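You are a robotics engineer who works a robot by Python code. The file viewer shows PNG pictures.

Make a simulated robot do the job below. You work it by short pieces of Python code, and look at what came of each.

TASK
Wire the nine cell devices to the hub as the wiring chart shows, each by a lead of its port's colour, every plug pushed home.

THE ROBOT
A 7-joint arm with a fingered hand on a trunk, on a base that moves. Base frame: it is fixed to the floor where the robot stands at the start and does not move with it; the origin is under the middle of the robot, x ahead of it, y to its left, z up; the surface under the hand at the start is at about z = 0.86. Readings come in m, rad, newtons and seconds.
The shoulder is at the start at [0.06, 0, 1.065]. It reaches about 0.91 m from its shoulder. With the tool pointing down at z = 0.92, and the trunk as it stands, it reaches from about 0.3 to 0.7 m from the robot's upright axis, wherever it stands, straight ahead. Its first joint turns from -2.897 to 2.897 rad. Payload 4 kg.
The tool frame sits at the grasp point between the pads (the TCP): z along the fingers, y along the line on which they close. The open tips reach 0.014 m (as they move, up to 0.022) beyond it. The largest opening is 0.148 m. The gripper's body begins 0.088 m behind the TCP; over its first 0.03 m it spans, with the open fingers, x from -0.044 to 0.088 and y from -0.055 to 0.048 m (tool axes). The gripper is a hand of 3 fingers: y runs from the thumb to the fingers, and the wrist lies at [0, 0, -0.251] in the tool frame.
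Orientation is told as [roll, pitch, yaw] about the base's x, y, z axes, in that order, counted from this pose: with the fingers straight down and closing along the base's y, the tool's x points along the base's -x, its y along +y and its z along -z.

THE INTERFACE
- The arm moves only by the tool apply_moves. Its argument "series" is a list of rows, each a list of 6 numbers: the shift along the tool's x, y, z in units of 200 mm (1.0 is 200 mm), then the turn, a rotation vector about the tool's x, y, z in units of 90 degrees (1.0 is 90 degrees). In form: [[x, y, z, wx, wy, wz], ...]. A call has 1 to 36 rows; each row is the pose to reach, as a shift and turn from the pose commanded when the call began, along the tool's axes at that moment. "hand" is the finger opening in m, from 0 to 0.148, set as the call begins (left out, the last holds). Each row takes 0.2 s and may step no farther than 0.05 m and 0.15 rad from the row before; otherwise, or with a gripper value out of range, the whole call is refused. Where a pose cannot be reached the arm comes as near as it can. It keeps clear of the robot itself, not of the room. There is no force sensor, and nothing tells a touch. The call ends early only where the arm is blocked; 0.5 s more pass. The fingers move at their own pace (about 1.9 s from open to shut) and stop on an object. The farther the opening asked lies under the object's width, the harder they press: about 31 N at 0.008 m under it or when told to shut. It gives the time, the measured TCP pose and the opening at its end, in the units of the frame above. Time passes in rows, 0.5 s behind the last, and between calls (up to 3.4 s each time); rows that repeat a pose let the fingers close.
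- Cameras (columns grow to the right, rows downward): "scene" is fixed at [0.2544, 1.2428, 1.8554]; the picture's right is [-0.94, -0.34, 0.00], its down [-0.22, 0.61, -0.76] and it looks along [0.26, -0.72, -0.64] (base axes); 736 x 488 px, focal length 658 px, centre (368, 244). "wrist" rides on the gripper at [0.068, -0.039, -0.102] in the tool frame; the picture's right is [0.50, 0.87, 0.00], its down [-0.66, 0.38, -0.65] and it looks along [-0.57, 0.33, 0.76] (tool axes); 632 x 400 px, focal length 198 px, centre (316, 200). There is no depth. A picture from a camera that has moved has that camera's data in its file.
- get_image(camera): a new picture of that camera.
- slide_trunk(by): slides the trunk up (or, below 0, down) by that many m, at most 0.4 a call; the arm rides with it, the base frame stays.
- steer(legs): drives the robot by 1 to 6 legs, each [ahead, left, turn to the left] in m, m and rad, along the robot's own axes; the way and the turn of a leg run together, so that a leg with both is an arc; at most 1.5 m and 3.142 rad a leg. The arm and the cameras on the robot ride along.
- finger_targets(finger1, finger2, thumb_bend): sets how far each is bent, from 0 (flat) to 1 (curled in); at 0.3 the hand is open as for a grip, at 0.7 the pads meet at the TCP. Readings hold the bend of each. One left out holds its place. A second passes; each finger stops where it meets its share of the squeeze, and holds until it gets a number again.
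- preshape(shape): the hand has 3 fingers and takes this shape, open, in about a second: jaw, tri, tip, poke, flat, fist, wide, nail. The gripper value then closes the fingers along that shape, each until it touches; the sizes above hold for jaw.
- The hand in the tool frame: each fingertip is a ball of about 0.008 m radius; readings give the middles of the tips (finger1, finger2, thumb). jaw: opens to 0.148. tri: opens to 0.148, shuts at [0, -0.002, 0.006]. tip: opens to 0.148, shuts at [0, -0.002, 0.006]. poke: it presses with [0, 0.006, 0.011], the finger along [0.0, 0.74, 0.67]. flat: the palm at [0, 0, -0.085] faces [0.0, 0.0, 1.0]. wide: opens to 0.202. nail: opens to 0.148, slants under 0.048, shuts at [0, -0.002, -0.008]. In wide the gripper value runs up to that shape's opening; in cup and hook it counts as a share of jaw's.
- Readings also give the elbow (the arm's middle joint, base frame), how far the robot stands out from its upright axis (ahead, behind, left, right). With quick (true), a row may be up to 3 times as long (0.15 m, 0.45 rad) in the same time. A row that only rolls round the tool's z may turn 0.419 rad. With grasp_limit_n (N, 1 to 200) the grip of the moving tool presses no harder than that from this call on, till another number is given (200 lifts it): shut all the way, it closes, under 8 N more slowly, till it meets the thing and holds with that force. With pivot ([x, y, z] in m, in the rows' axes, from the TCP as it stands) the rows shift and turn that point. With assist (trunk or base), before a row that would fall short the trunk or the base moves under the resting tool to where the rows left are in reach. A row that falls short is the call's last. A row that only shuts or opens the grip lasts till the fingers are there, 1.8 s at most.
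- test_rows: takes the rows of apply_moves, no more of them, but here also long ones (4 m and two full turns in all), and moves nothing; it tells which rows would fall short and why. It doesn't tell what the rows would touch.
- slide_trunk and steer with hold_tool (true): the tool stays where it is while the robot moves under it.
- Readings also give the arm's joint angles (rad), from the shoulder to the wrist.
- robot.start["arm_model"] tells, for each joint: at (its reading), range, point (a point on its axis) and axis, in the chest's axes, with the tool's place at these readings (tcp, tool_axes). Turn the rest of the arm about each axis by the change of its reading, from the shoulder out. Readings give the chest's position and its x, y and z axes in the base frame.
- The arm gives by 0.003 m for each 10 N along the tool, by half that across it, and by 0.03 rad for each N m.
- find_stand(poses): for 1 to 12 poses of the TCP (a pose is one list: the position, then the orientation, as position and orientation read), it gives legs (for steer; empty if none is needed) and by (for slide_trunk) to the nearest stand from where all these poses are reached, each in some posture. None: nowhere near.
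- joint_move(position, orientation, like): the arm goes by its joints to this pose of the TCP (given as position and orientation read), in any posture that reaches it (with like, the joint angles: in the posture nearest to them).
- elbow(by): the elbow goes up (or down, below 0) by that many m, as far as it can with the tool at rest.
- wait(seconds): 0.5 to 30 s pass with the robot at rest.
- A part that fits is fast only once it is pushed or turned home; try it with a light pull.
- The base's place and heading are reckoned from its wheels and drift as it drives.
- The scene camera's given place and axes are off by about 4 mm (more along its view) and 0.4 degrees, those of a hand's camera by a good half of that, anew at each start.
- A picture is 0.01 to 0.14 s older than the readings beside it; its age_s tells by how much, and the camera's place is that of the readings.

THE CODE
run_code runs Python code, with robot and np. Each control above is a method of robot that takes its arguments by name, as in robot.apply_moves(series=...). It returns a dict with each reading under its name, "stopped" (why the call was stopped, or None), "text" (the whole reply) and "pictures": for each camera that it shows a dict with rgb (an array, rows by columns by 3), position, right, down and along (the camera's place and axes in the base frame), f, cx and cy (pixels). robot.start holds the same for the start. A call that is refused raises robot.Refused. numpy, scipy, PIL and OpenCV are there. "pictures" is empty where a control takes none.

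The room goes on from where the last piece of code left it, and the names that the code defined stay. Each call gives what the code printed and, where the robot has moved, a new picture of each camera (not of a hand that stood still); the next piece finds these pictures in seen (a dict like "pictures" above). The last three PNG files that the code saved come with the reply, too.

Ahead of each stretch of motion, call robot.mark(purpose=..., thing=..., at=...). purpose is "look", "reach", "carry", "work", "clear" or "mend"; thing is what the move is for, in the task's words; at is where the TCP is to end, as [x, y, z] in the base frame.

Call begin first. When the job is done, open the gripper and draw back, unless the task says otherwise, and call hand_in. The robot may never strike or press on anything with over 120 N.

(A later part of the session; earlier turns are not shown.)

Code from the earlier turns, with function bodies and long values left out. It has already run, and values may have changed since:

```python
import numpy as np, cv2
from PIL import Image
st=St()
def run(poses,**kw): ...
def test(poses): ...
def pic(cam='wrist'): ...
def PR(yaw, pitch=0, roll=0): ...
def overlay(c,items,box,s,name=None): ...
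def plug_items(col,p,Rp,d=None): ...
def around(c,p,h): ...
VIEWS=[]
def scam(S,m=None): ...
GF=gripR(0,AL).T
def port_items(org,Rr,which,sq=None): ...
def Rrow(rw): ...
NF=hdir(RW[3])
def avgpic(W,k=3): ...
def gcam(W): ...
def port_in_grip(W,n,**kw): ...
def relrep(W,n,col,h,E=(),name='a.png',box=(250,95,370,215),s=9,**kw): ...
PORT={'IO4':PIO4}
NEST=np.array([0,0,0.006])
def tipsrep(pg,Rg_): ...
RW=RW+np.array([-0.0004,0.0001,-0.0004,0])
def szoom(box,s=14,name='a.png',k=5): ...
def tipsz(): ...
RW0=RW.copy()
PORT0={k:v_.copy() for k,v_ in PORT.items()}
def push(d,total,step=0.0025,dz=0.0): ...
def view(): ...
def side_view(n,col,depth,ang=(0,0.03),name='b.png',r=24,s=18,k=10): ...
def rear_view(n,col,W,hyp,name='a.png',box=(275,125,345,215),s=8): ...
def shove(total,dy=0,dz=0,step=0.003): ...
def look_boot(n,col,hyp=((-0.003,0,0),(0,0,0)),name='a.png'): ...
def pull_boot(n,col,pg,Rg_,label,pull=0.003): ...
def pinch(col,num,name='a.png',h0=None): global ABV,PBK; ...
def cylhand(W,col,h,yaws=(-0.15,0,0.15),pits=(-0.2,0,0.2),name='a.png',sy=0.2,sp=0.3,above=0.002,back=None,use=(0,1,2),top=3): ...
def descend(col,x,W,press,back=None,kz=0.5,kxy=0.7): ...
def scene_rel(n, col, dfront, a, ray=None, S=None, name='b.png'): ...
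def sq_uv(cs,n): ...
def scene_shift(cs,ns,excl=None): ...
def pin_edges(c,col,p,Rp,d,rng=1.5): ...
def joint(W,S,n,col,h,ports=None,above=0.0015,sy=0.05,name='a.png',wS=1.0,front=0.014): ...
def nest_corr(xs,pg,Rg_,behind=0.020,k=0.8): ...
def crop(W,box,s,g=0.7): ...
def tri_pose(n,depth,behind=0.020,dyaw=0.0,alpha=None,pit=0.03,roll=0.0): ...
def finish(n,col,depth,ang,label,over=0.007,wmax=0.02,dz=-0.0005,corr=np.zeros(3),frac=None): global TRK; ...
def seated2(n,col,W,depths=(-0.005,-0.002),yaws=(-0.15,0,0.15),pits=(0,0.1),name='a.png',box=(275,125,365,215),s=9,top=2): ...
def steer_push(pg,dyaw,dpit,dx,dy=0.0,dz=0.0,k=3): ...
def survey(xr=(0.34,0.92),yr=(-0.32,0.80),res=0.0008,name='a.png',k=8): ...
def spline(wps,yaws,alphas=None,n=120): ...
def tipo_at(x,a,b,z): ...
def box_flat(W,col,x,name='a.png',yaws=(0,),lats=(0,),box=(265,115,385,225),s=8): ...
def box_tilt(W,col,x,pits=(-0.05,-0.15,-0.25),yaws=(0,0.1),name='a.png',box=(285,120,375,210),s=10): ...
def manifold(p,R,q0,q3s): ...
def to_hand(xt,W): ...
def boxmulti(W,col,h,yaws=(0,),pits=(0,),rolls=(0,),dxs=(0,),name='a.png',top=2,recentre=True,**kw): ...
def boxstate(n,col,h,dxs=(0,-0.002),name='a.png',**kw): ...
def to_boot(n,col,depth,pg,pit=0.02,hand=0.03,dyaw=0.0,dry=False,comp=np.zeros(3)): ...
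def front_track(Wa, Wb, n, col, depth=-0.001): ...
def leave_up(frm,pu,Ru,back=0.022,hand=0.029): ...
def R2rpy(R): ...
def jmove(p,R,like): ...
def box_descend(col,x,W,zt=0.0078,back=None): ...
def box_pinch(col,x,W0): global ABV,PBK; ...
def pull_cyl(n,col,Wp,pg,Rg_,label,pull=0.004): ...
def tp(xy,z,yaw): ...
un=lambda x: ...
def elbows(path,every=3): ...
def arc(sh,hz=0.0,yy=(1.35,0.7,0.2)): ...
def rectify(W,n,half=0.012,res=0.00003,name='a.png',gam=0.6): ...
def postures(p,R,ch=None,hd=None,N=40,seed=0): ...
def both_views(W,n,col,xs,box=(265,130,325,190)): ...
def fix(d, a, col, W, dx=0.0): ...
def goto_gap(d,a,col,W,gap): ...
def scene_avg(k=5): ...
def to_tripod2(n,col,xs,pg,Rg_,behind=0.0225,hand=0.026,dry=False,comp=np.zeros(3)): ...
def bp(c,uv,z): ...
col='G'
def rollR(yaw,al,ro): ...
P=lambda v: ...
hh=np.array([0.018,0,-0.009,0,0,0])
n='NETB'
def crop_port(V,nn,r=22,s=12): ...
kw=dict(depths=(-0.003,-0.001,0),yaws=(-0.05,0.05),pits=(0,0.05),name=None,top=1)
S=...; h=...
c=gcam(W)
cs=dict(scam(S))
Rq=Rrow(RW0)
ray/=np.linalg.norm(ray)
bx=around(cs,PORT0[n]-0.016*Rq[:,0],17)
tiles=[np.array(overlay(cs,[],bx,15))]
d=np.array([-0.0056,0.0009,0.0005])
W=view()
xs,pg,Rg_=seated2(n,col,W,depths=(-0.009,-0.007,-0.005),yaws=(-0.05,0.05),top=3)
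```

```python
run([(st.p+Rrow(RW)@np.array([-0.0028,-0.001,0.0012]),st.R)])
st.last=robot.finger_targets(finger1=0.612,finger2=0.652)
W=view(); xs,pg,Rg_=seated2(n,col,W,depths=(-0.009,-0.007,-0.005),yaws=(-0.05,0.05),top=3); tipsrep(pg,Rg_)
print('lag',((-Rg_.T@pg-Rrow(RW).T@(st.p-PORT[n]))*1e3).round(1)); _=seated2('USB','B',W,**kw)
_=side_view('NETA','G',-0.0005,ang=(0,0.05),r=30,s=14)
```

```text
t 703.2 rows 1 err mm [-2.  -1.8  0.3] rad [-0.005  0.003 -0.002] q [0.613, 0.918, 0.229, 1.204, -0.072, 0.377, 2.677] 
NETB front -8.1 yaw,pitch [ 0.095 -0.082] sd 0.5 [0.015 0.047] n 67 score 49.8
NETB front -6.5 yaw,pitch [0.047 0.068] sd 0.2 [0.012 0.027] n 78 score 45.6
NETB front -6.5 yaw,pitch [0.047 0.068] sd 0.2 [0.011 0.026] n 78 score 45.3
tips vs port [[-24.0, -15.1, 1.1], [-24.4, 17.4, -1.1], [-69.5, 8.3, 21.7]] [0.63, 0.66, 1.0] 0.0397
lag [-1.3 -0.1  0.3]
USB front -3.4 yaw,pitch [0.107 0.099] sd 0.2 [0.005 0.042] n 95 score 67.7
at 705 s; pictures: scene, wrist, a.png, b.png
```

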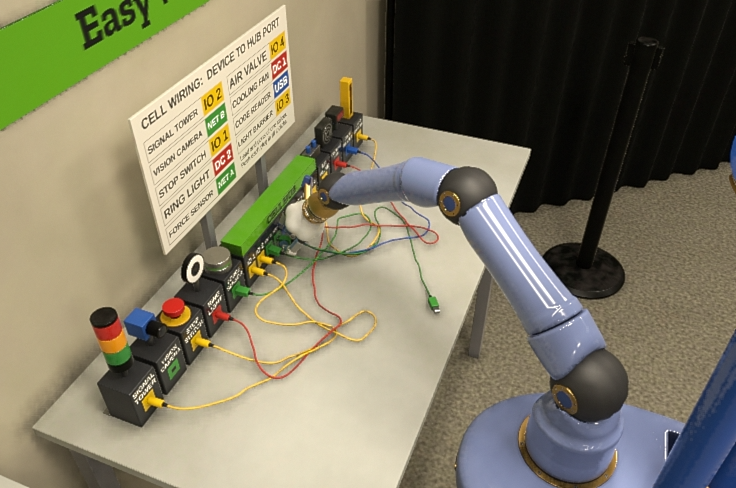

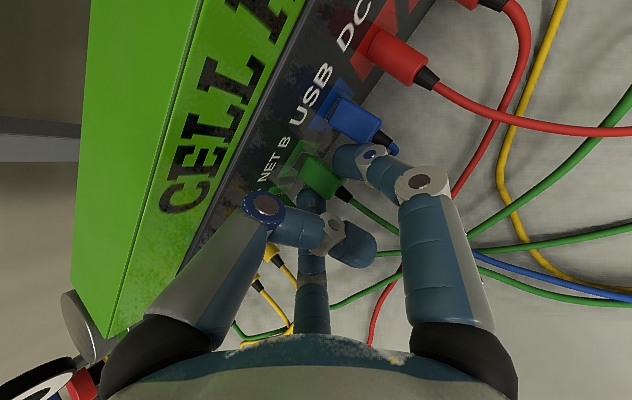

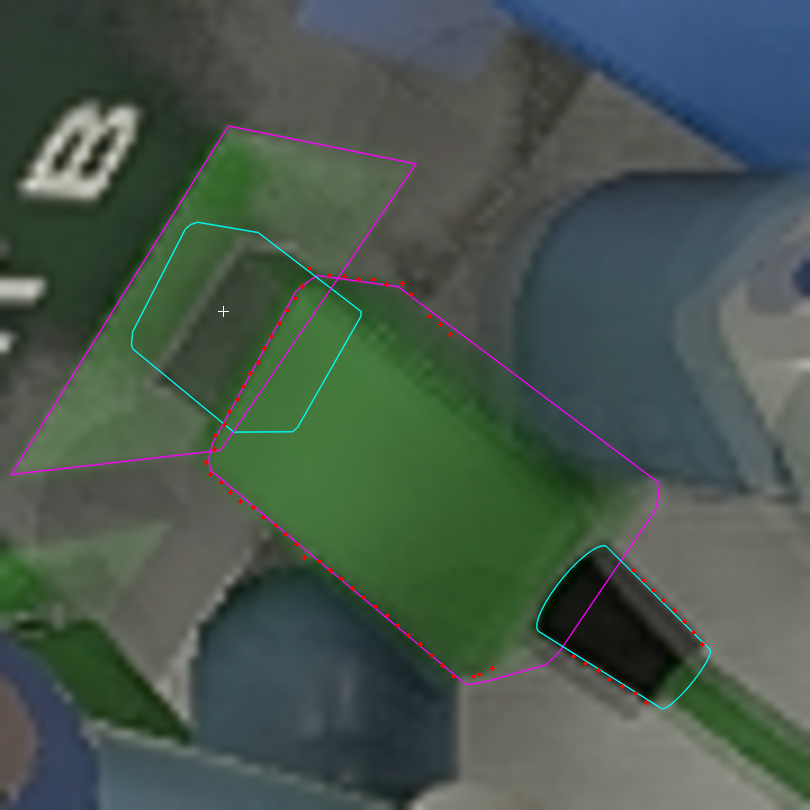

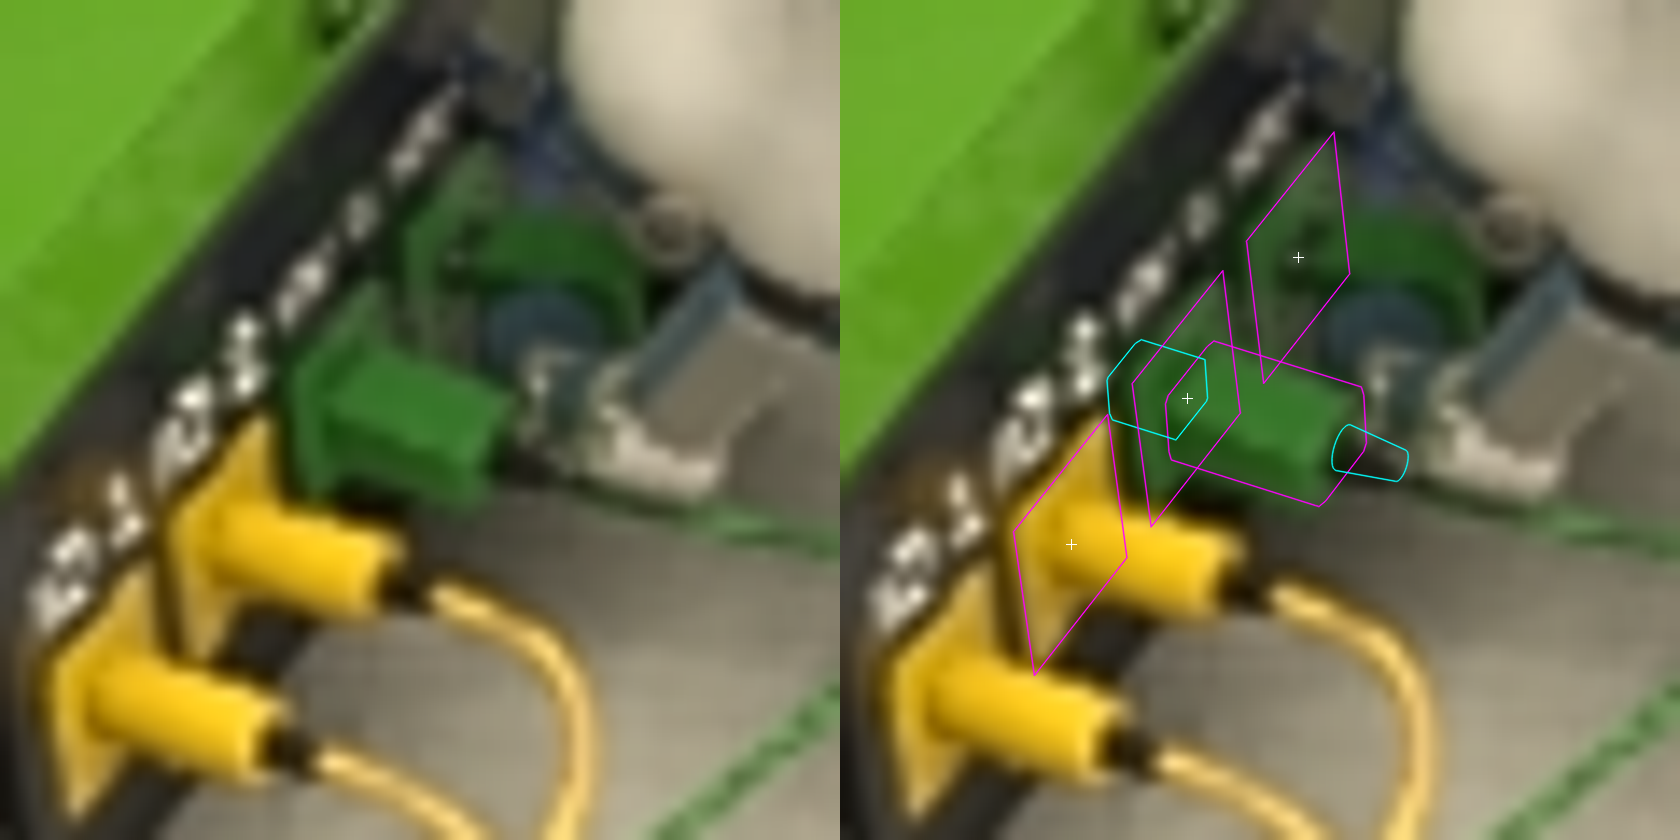

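```python
W=view(); xs,pg,Rg_=seated2(n,col,W,depths=(-0.009,-0.007,-0.005),yaws=(-0.05,0.05),top=3,box=(260,85,400,225),s=6); 
_=seated2('USB','B',W,**kw)
r=robot.get_image(camera='wrist'); print(r.keys())
to_boot(n,col,-0.0063,pg,pit=0.05,dry=True)
```

```text
NETB front -7.2 yaw,pitch [ 0.069 -0.003] sd 0.4 [0.014 0.041] n 75 score 51.3
NETB front -6.6 yaw,pitch [0.049 0.053] sd 0.2 [0.01  0.025] n 84 score 50.7
NETB front -6.5 yaw,pitch [0.046 0.06 ] sd 0.2 [0.01  0.024] n 85 score 50.4
USB front -3.3 yaw,pitch [0.108 0.092] sd 0.2 [0.005 0.033] n 95 score 69.5
dict_keys(['stopped', 'text', 'taken', 'pictures'])
every row is in reach
fingertips at the last pose, as now bent (base frame): [[0.814, 0.216, 0.888], [0.813, 0.249, 0.895], [0.766, 0.239, 0.882]]
0 [ 0.64  0.88  0.25  1.26 -0.07  0.35  2.66] 0.0
2 [ 0.88  0.88  0.51  1.47 -0.08  0.1   2.54] 0.0
4 [ 1.2   1.09  0.89  1.6  -0.29 -0.16  2.44] 0.0
6 [ 1.38  1.39  1.13  1.62 -0.58 -0.26  2.39] 0.0
8 [ 1.36  1.42  1.13  1.59 -0.59 -0.25  2.39] 0.0
at 705 s; pictures: scene, wrist, a.png
```

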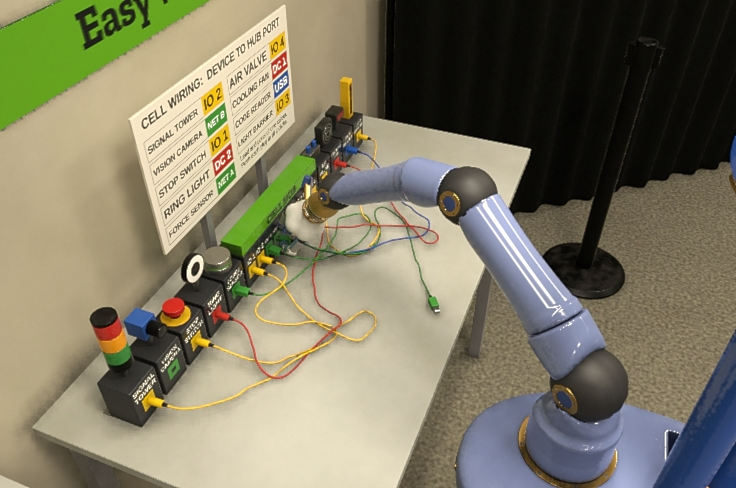

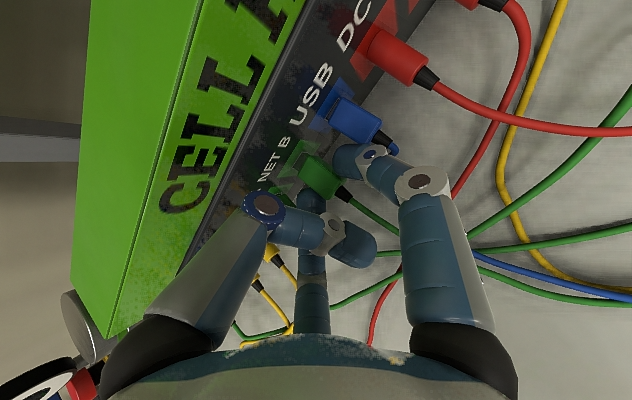

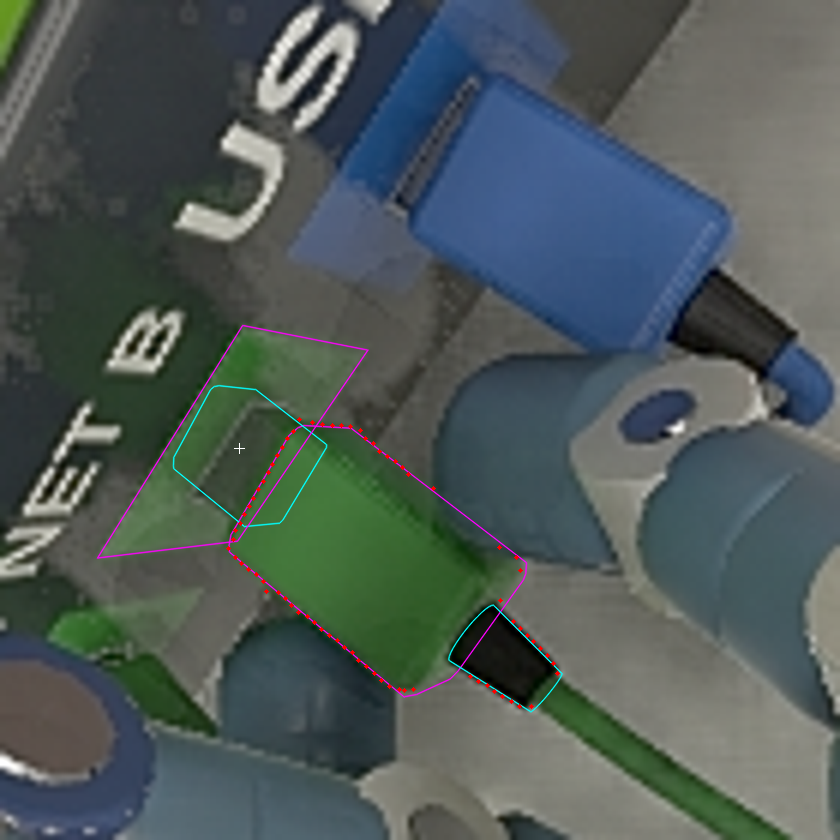

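```python
robot.mark(purpose='reach',thing='boot of the green plug in hub port NET B',at=(PORT[n]-0.05*NF).tolist())
r=to_boot(n,col,-0.0065,pg,pit=0.05,hand=0.023,comp=np.array([-0.0005,-0.0012,0]))
W=view(); xs,pg,Rg_=seated2(n,col,W,depths=(-0.009,-0.007,-0.005),yaws=(-0.05,0.05),top=3,box=(255,85,395,225),s=6); tipsrep(pg,Rg_)
print('nest',(Rg_.T@(GF.T@NEST-pg)*1e3).round(1),'lag',((-Rg_.T@pg-Rrow(RW).T@(st.p-PORT[n]))*1e3).round(1)); _=seated2('USB','B',W,**kw)
_=szoom((250,200,350,280),s=11,name='b.png')
```

```text
every row is in reach
fingertips at the last pose, as now bent (base frame): [[0.813, 0.215, 0.888], [0.813, 0.248, 0.894], [0.765, 0.238, 0.882]]
t 707.0 rows 9 err mm [0.5 0.  1.6] rad [-0.001  0.001 -0.003] q [1.382, 1.456, 1.176, 1.593, -0.452, -0.23, 2.201] 
NETB front -5.6 yaw,pitch [0.024 0.082] sd 0.9 [0.023 0.024] n 50 score 36.2
NETB front -5.5 yaw,pitch [0.022 0.089] sd 0.9 [0.023 0.025] n 48 score 36.2
NETB front -5.5 yaw,pitch [0.021 0.087] sd 0.8 [0.023 0.025] n 48 score 35.3
tips vs port [[-45.7, -17.9, -10.3], [-45.1, 16.3, -9.0], [-37.8, -1.1, 18.6]] [0.63, 0.64, 0.64] 0.023
nest [-43.1  -0.9  -0.7] lag [-0.   0.1  1.7]
USB front -3.2 yaw,pitch [0.101 0.078] sd 0.7 [0.01  0.019] n 69 score 48.4
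at 707 s; pictures: scene, wrist, a.png, b.png
```

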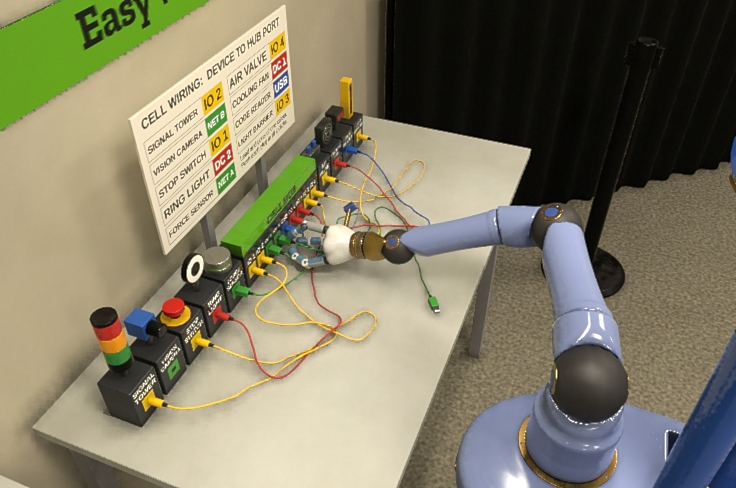

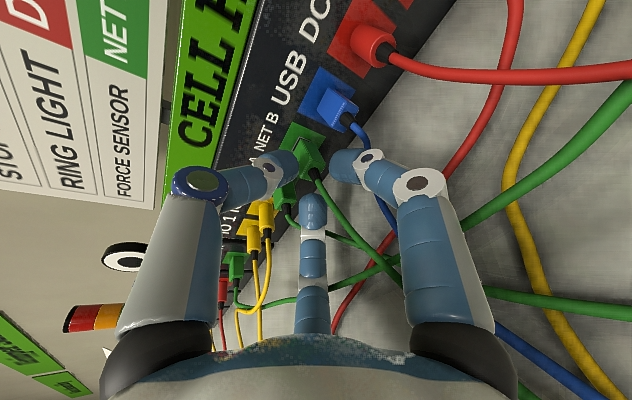

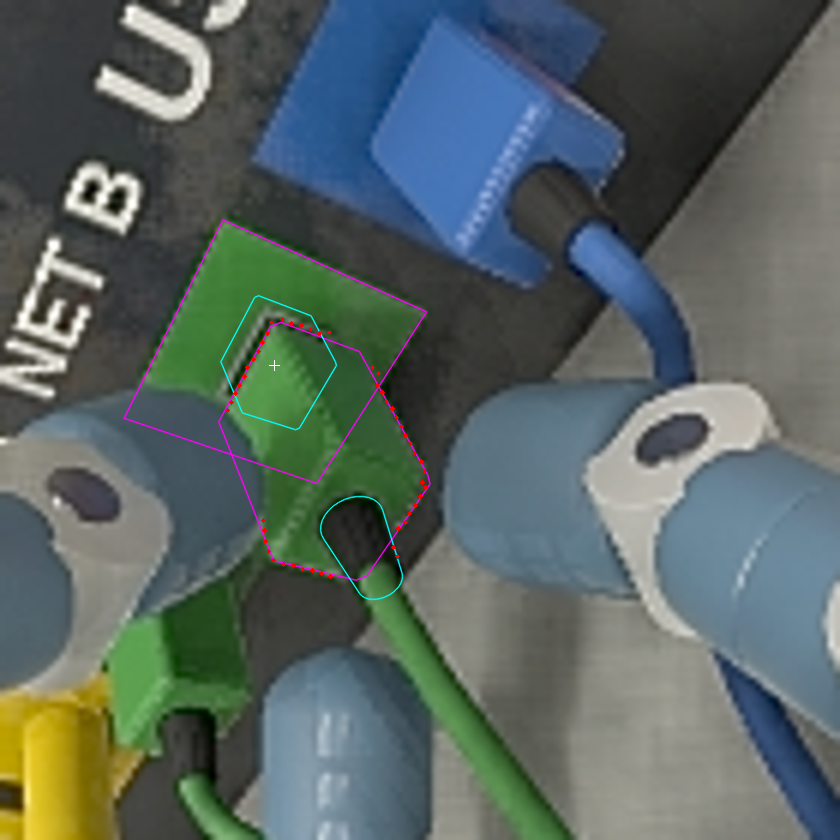

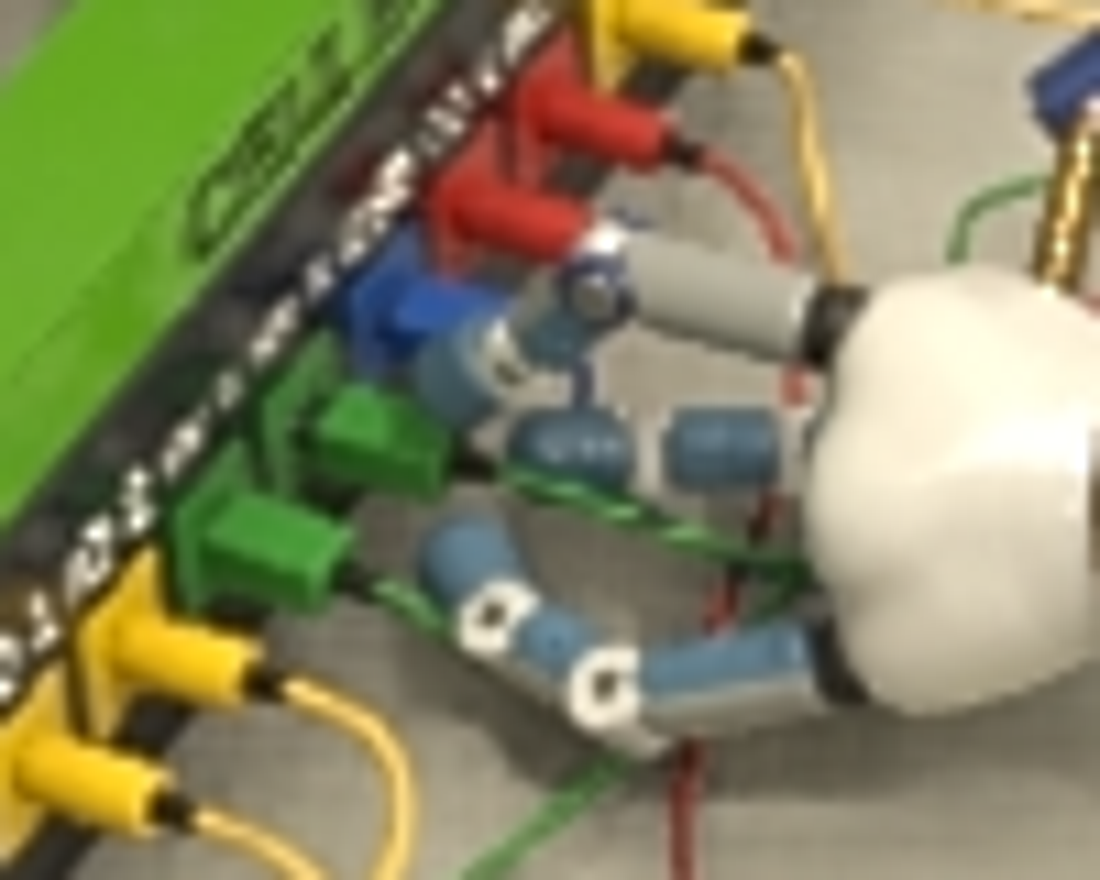

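```python
robot.mark(purpose='work',thing='push the green plug home in hub port NET B',at=(st.p+0.0135*NF).tolist())
run([(st.p+Rrow(RW)@np.array([-0.0008,0,-0.001]),st.R)]*3,hand=0.0)
W,pg,Rg_=look_boot(n,col,hyp=((-0.0065,0.03,0.07),(-0.0055,0,0.05)))
```

```text
t 708.1 rows 3 err mm [-0.9 -0.1  0.5] rad [-0.003  0.001 -0.005] q [1.386, 1.459, 1.176, 1.599, -0.456, -0.232, 2.199] 
tips vs port [[-45.0, -10.4, -7.2], [-43.2, 5.9, -6.5], [-41.9, -0.4, 7.2]] [0.68, 0.69, 0.69] 0.0006
hand [-50.2  -1.2  -0.8] lag [-0.5 -0.2  1. ]
at 708 s; pictures: scene, wrist, a.png
```

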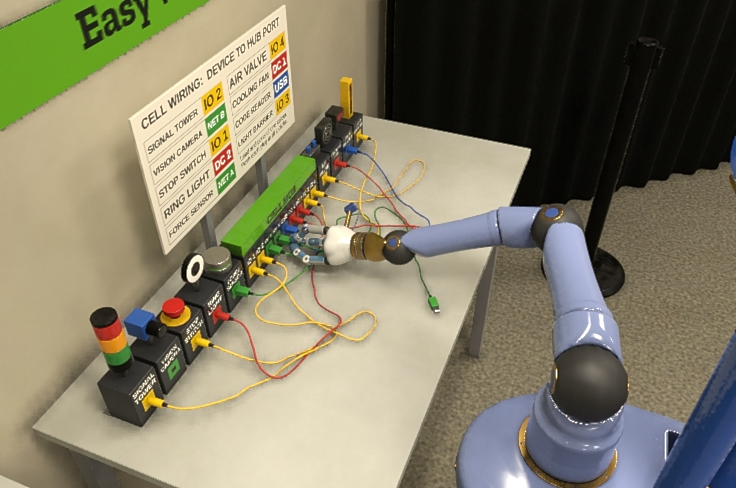

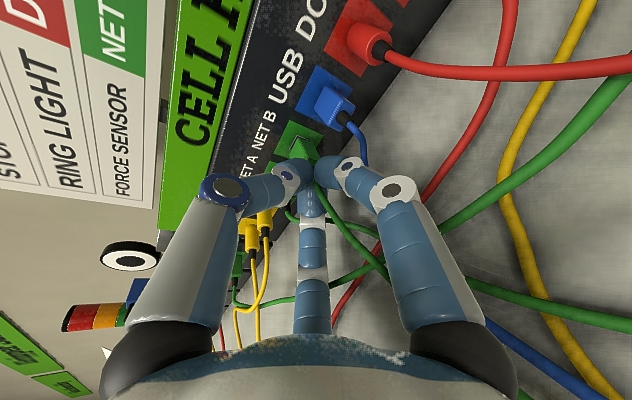

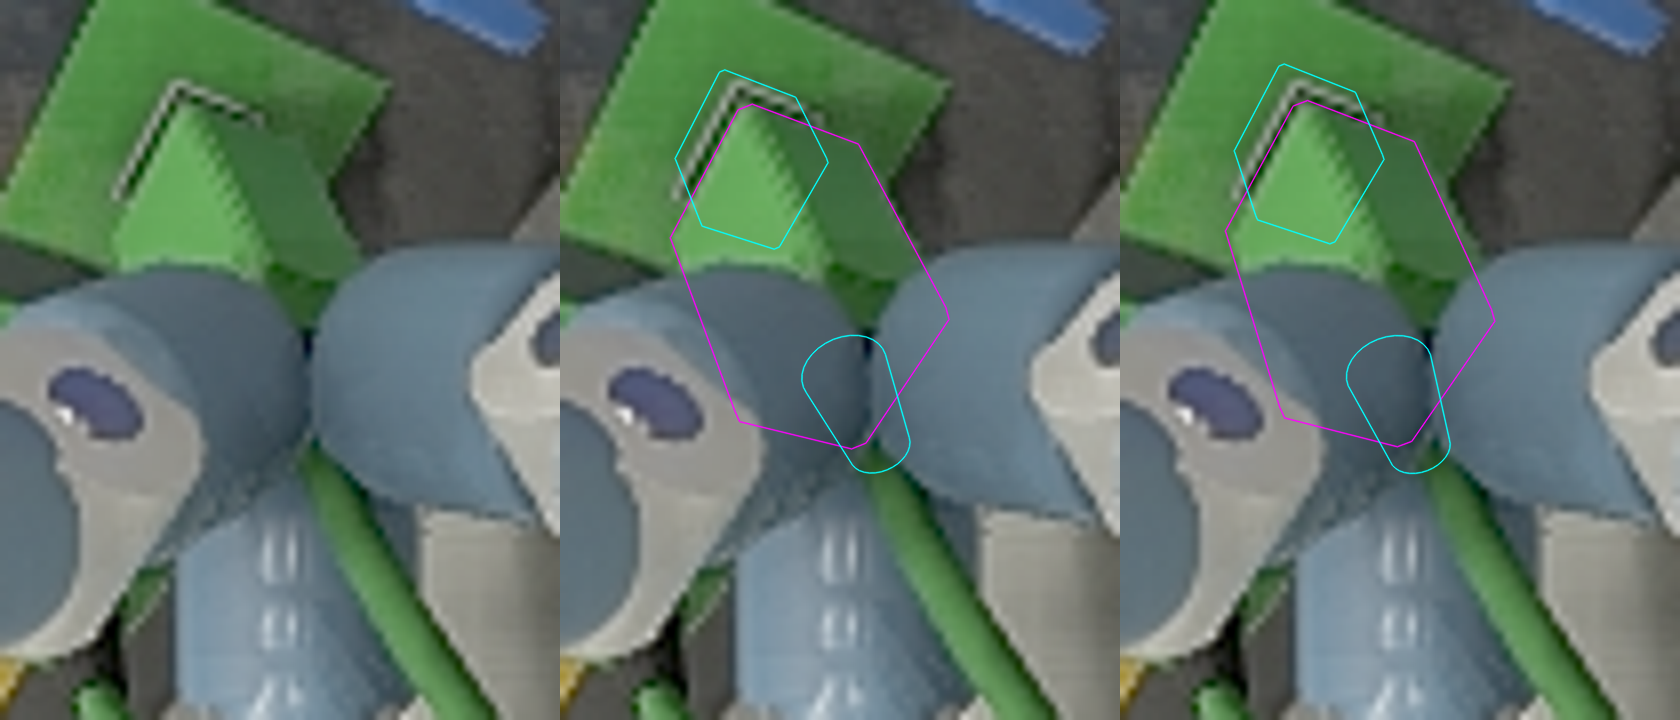

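```python
W0_=W
shove(0.0152,dy=0.0012,dz=0.002)
W,pg,Rg_=look_boot(n,col)
print('front',front_track(W,W,n,col)); _=seated2('USB','B',W,**kw)
_=side_view(n,col,-0.0005,ang=(0,0),r=30,s=14)
```

```text
t 709.8 rows 6 err mm [-9.2 -0.7  1.6] rad [-0.002  0.002 -0.003] q [1.36, 1.457, 1.176, 1.566, -0.443, -0.22, 2.199] 
tips vs port [[-37.8, -8.3, -3.2], [-37.9, 5.7, -1.6], [-37.2, -1.3, 7.5]] [0.69, 0.7, 0.7] 0.0002
hand [-42.7  -0.7   2.7] lag [-8.2 -0.9  2.5]
front [-1.13, -1.13]
USB front -3.0 yaw,pitch [0.088 0.076] sd 0.6 [0.009 0.018] n 74 score 60.1
at 710 s; pictures: scene, wrist, a.png, b.png
```

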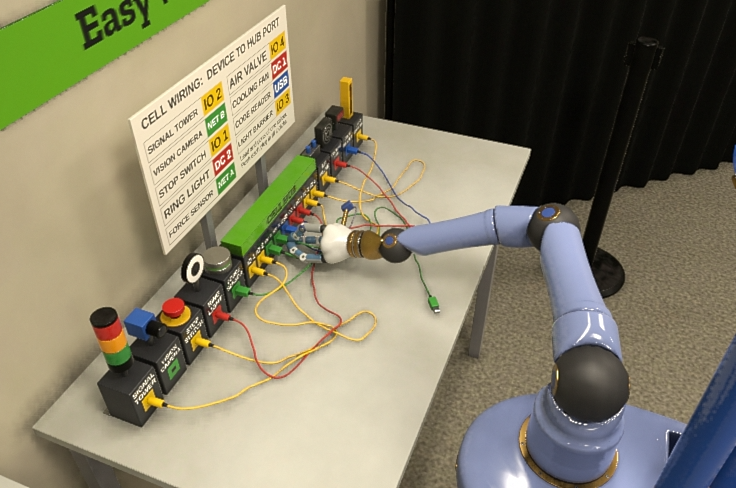

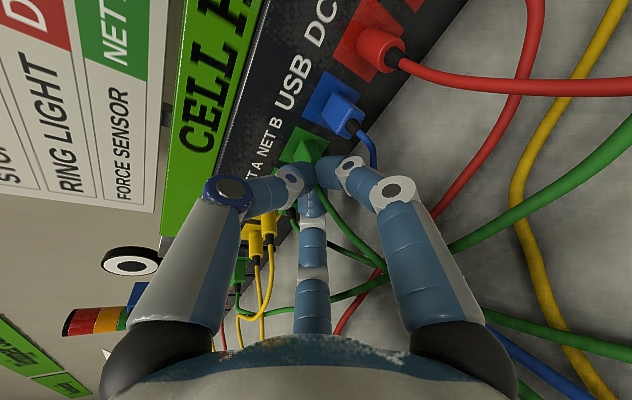

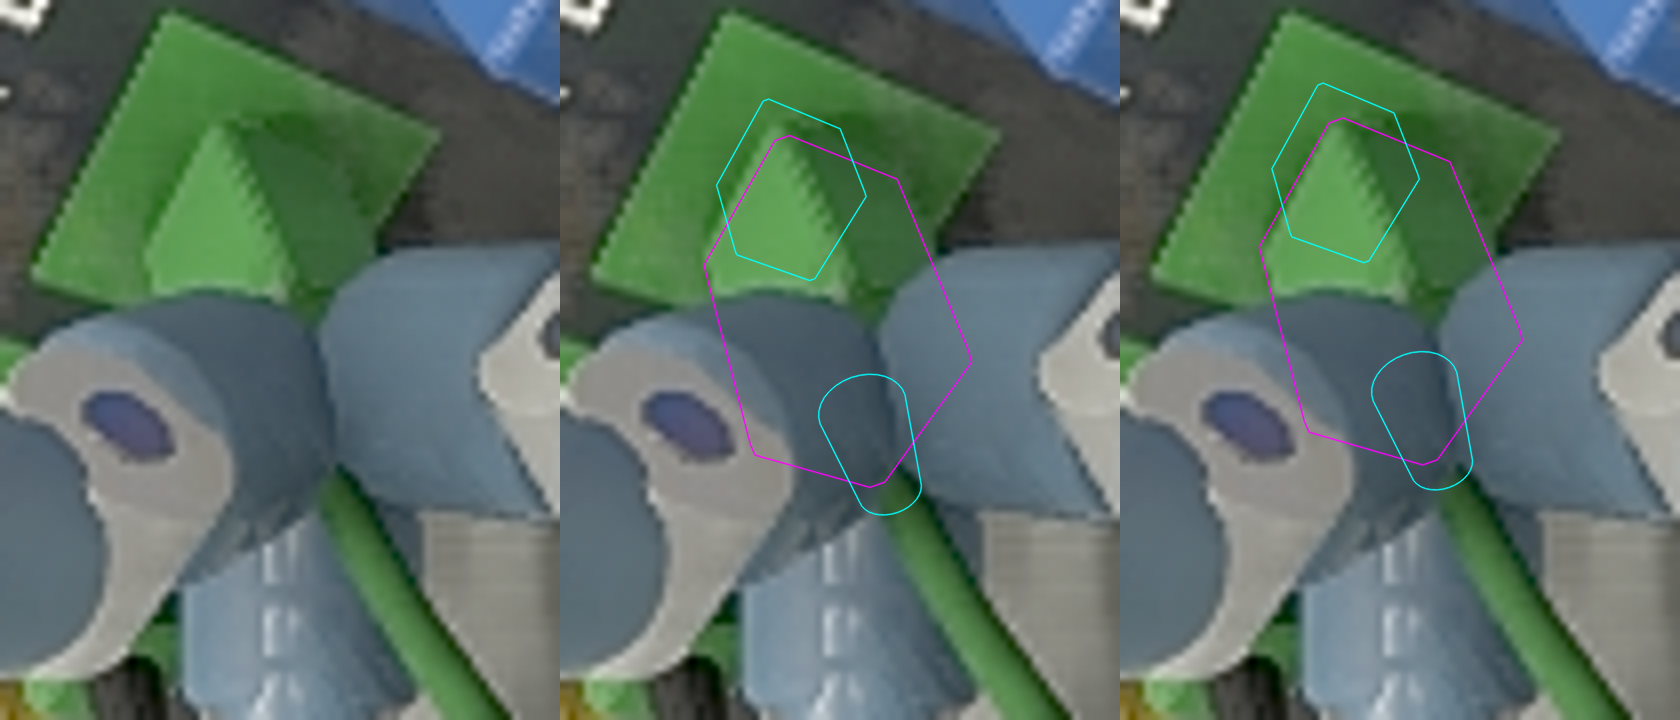

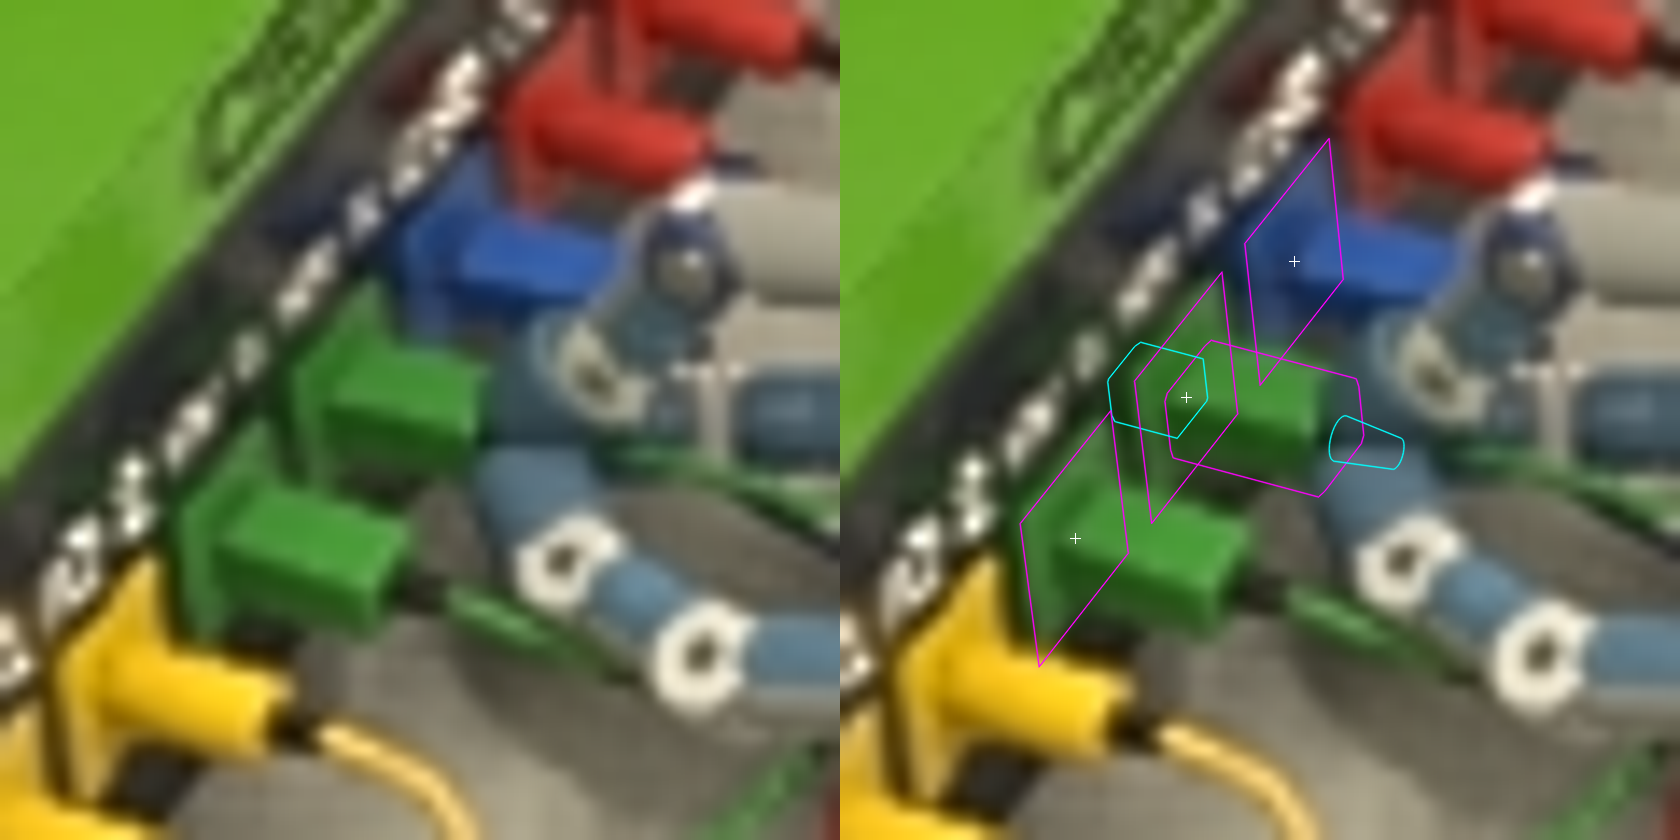

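```python
for i,nn in ((188,'force'),(189,'force'),(105,'NETA'),(106,'NETA')):
    try: print(i,front_track(VIEWS[i],VIEWS[i],nn,'G')[0])
    except Exception as e: print(e)
Wp=W
robot.mark(purpose='work',thing='light pull on the green plug in hub port NET B',at=(st.p-0.011*NF).tolist())
v_=np.array([-0.0085-0.0028,0,0.0003])
run([(st.p+Rrow(RW)@(v_*t),st.R) for t in(0.55,1)])
W,pg,Rg_=look_boot(n,col); print('front',front_track(Wp,W,n,col))
```

```text
188 -0.72
189 -0.8
105 -0.29
106 -0.24
t 710.6 rows 2 err mm [-0.3 -0.9  0.5] rad [-0.004  0.    -0.003] q [1.37, 1.459, 1.169, 1.583, -0.471, -0.236, 2.22] 
tips vs port [[-39.3, -7.2, -3.8], [-40.5, 5.4, -3.1], [-40.6, 0.5, 6.2]] [0.69, 0.7, 0.71] 0.0
hand [-45.7   0.1   2. ] lag [ 0.1 -0.1  1.5]
front [-1.13, -1.51]
at 711 s; pictures: scene, wrist, a.png
```

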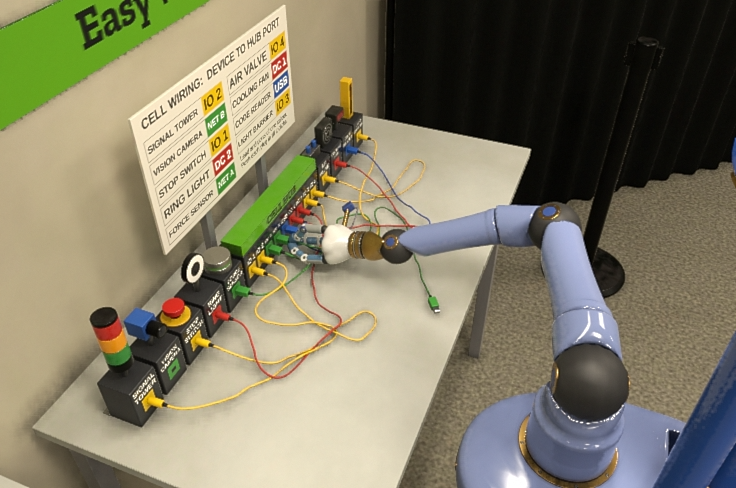

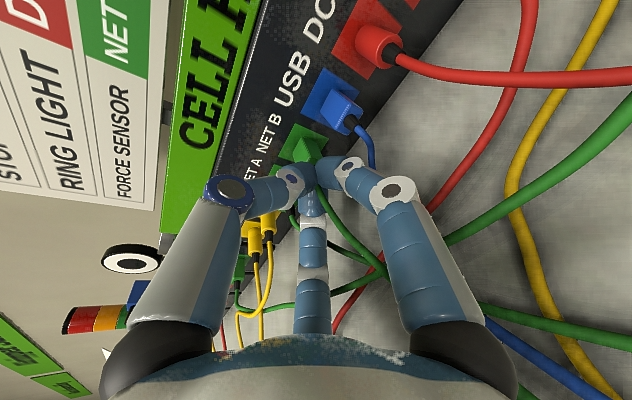

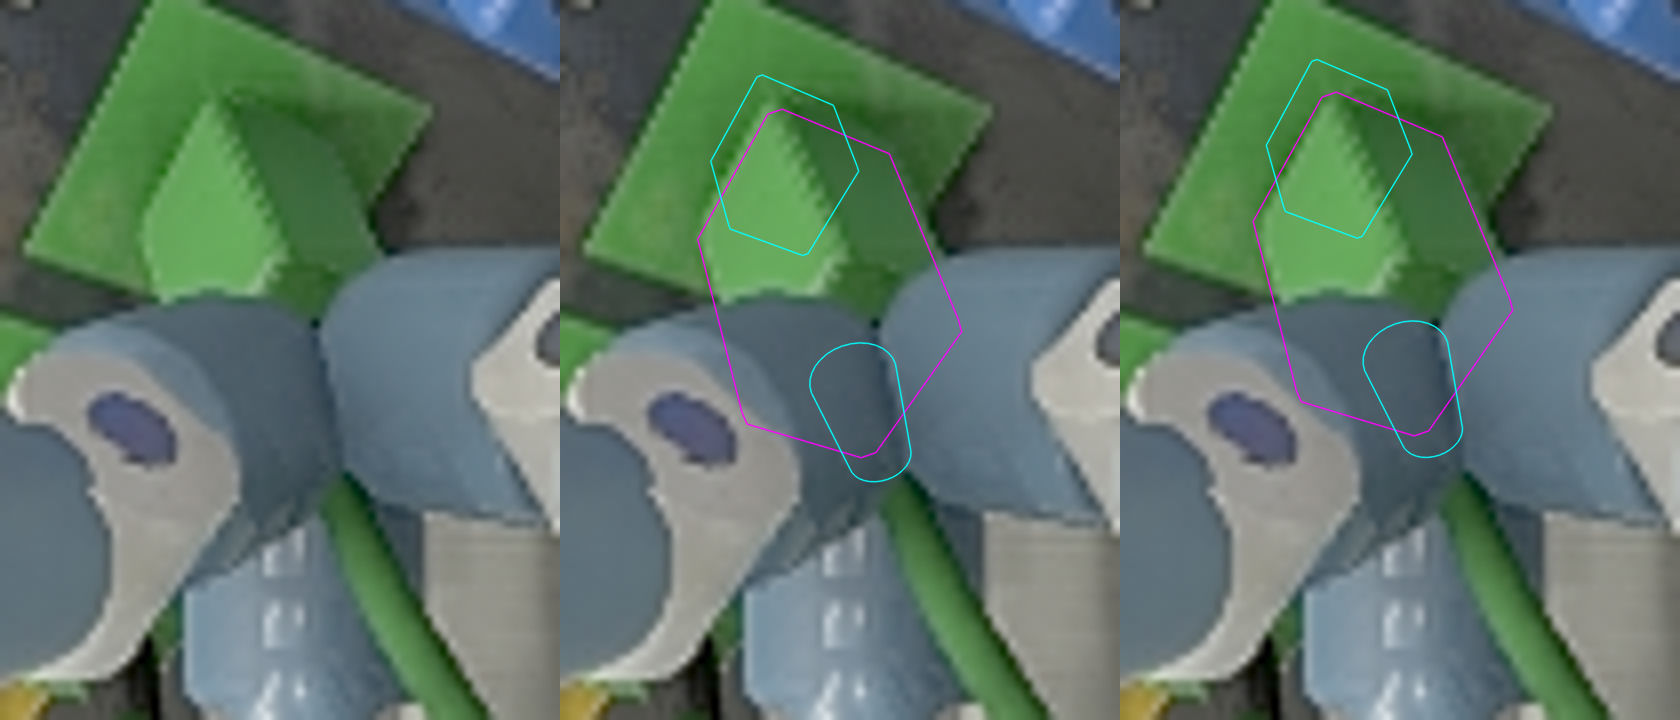

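```python
Rr=Rrow(RW); G=st.R@GF; portc=st.p+G@pg; R4=st.R.copy()
at=lambda v:(PORT[n]+Rr@np.array(v),R4)
print((Rr.T@(st.p-PORT[n])*1e3).round(1),(Rr.T@(PORT['USB']-PORT[n])*1e3).round(1))
path=[at([-0.0465,0,0.0005]),at([-0.050,0,0.001]),at([-0.055,0,0.010]),at([-0.057,-0.003,0.022]),at([-0.057,-0.016,0.030]),at([-0.056,-0.032,0.030]),at([-0.055,-0.039,0.026])]
r=test(path)
if 'every row is in reach' in r['text']:
    robot.mark(purpose='mend',thing='blue plug in hub port USB, found 2 mm loose',at=path[-1][0].tolist())
    run(path,hand=0.025)
    W=view(); seated2('NETB','G',W,depths=(-0.003,-0.001,0),yaws=(-0.05,0.05),pits=(-0.03,0.05),top=3,name=None); seated2('NETA','G',W,**kw)
    xs,pg,Rg_=seated2('USB','B',W,depths=(-0.004,-0.002),yaws=(-0.05,0.05,0.1),pits=(0,0.1),top=2,box=(250,120,390,260),s=6)
    _=side_view('NETB','G',-0.0005,ang=(0,0.03),r=30,s=14,k=16)
```

```text
[-45.8   0.2   0.5] [  0. -38.   0.]
every row is in reach
fingertips at the last pose, as now bent (base frame): [[0.793, 0.191, 0.921], [0.793, 0.205, 0.923], [0.792, 0.199, 0.931]]
t 713.0 rows 7 err mm [-0.4 -1.5 -0.2] rad [-0.002  0.002 -0.003] q [1.431, 1.463, 1.239, 1.522, -0.476, -0.101, 2.201] 
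NETB front -1.4 yaw,pitch [0.049 0.01 ] sd 0.9 [0.061 0.057] n 30 score 26.8
NETB front -1.4 yaw,pitch [0.05  0.009] sd 0.9 [0.061 0.057] n 30 score 26.8
NETB front -1.4 yaw,pitch [0.05  0.009] sd 0.9 [0.061 0.057] n 30 score 26.8
NETA front -2.2 yaw,pitch [-0.02   0.022] sd 0.8 [0.062 0.037] n 44 score 31.5
USB front -2.5 yaw,pitch [0.077 0.087] sd 0.8 [0.027 0.044] n 35 score 24.9
USB front -2.3 yaw,pitch [0.074 0.089] sd 0.8 [0.026 0.043] n 32 score 24.9
at 713 s; pictures: scene, wrist, a.png, b.png
```

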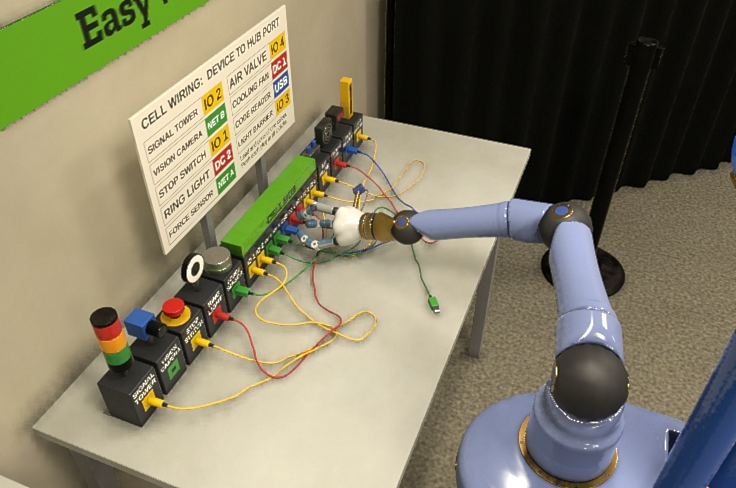

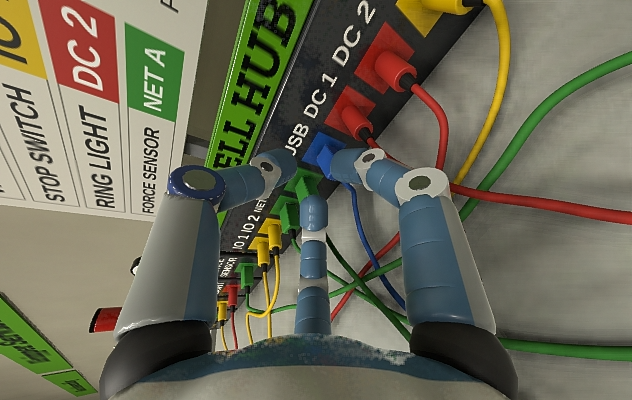

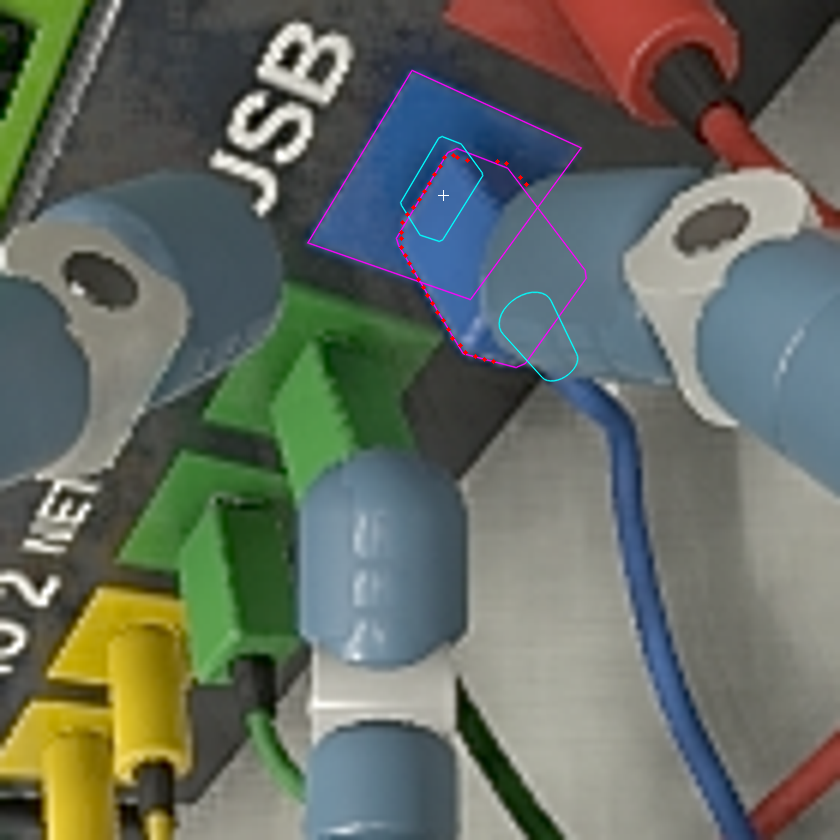

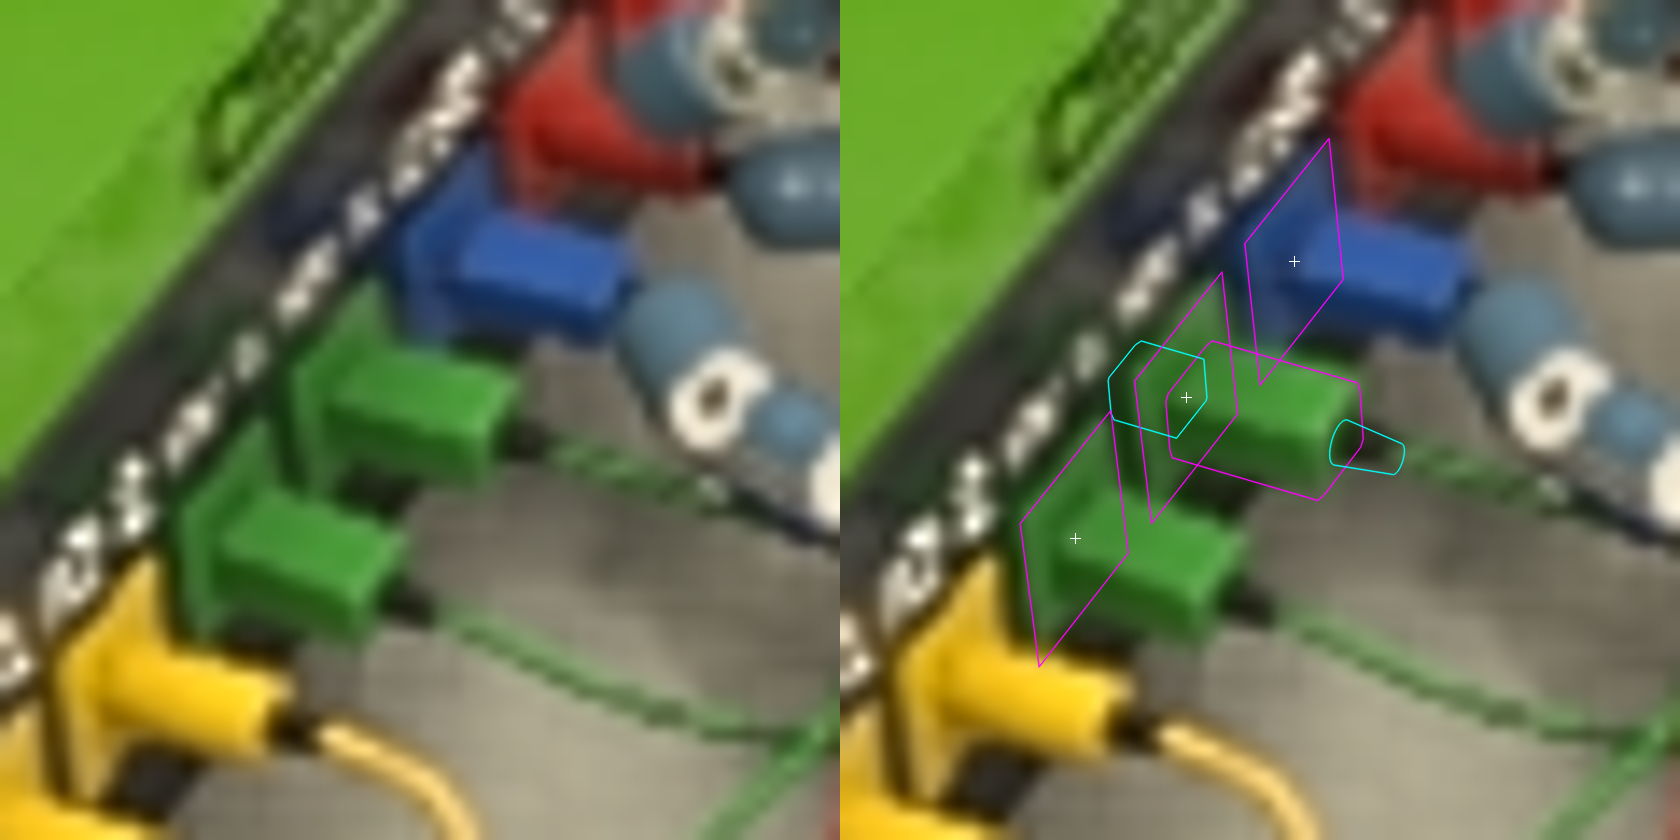

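```python
Sn=scene_avg()
def zoomS(S_,nn,r=16,s=18,g=0.7):
    cs=dict(scam(S_)); cs['rgb']=(255*(cs['rgb']/255.)**g).astype(np.uint8); Rq=Rrow(RW0); bx=around(cs,PORT0[nn]-0.016*Rq[:,0],r); return np.array(overlay(cs,[],bx,s))
Image.fromarray(np.hstack([zoomS(S,'NETA'),zoomS(Sn,'NETA'),zoomS(Sn,'force')])).save('a.png')
W=pic('wrist'); W['read']=st.last; W['cmd']=(st.p.copy(),st.R.copy()); avgpic(W,8)
idx=[i for i,V in enumerate(VIEWS) if V['read']['t']>698]; print([(i,round(VIEWS[i]['read']['t'],1)) for i in idx])
Image.fromarray(np.vstack([np.hstack([crop_port(VIEWS[idx[0]],'NETA',18,12),crop_port(VIEWS[idx[1]],'NETA',18,12),crop_port(VIEWS[idx[5]],'NETA',18,12)]),np.hstack([crop_port(W,'NETA',18,12),crop_port(W,'NETB',18,12),crop_port(W,'DC1',18,12)])])).save('b.png')
```

```text
[(367, 699.1), (368, 700.5), (369, 701.6), (370, 702.5), (371, 704.4), (372, 704.4), (373, 707.0), (374, 708.1), (375, 709.8), (376, 710.6), (377, 713.0)]
at 713 s; pictures: a.png, b.png
```

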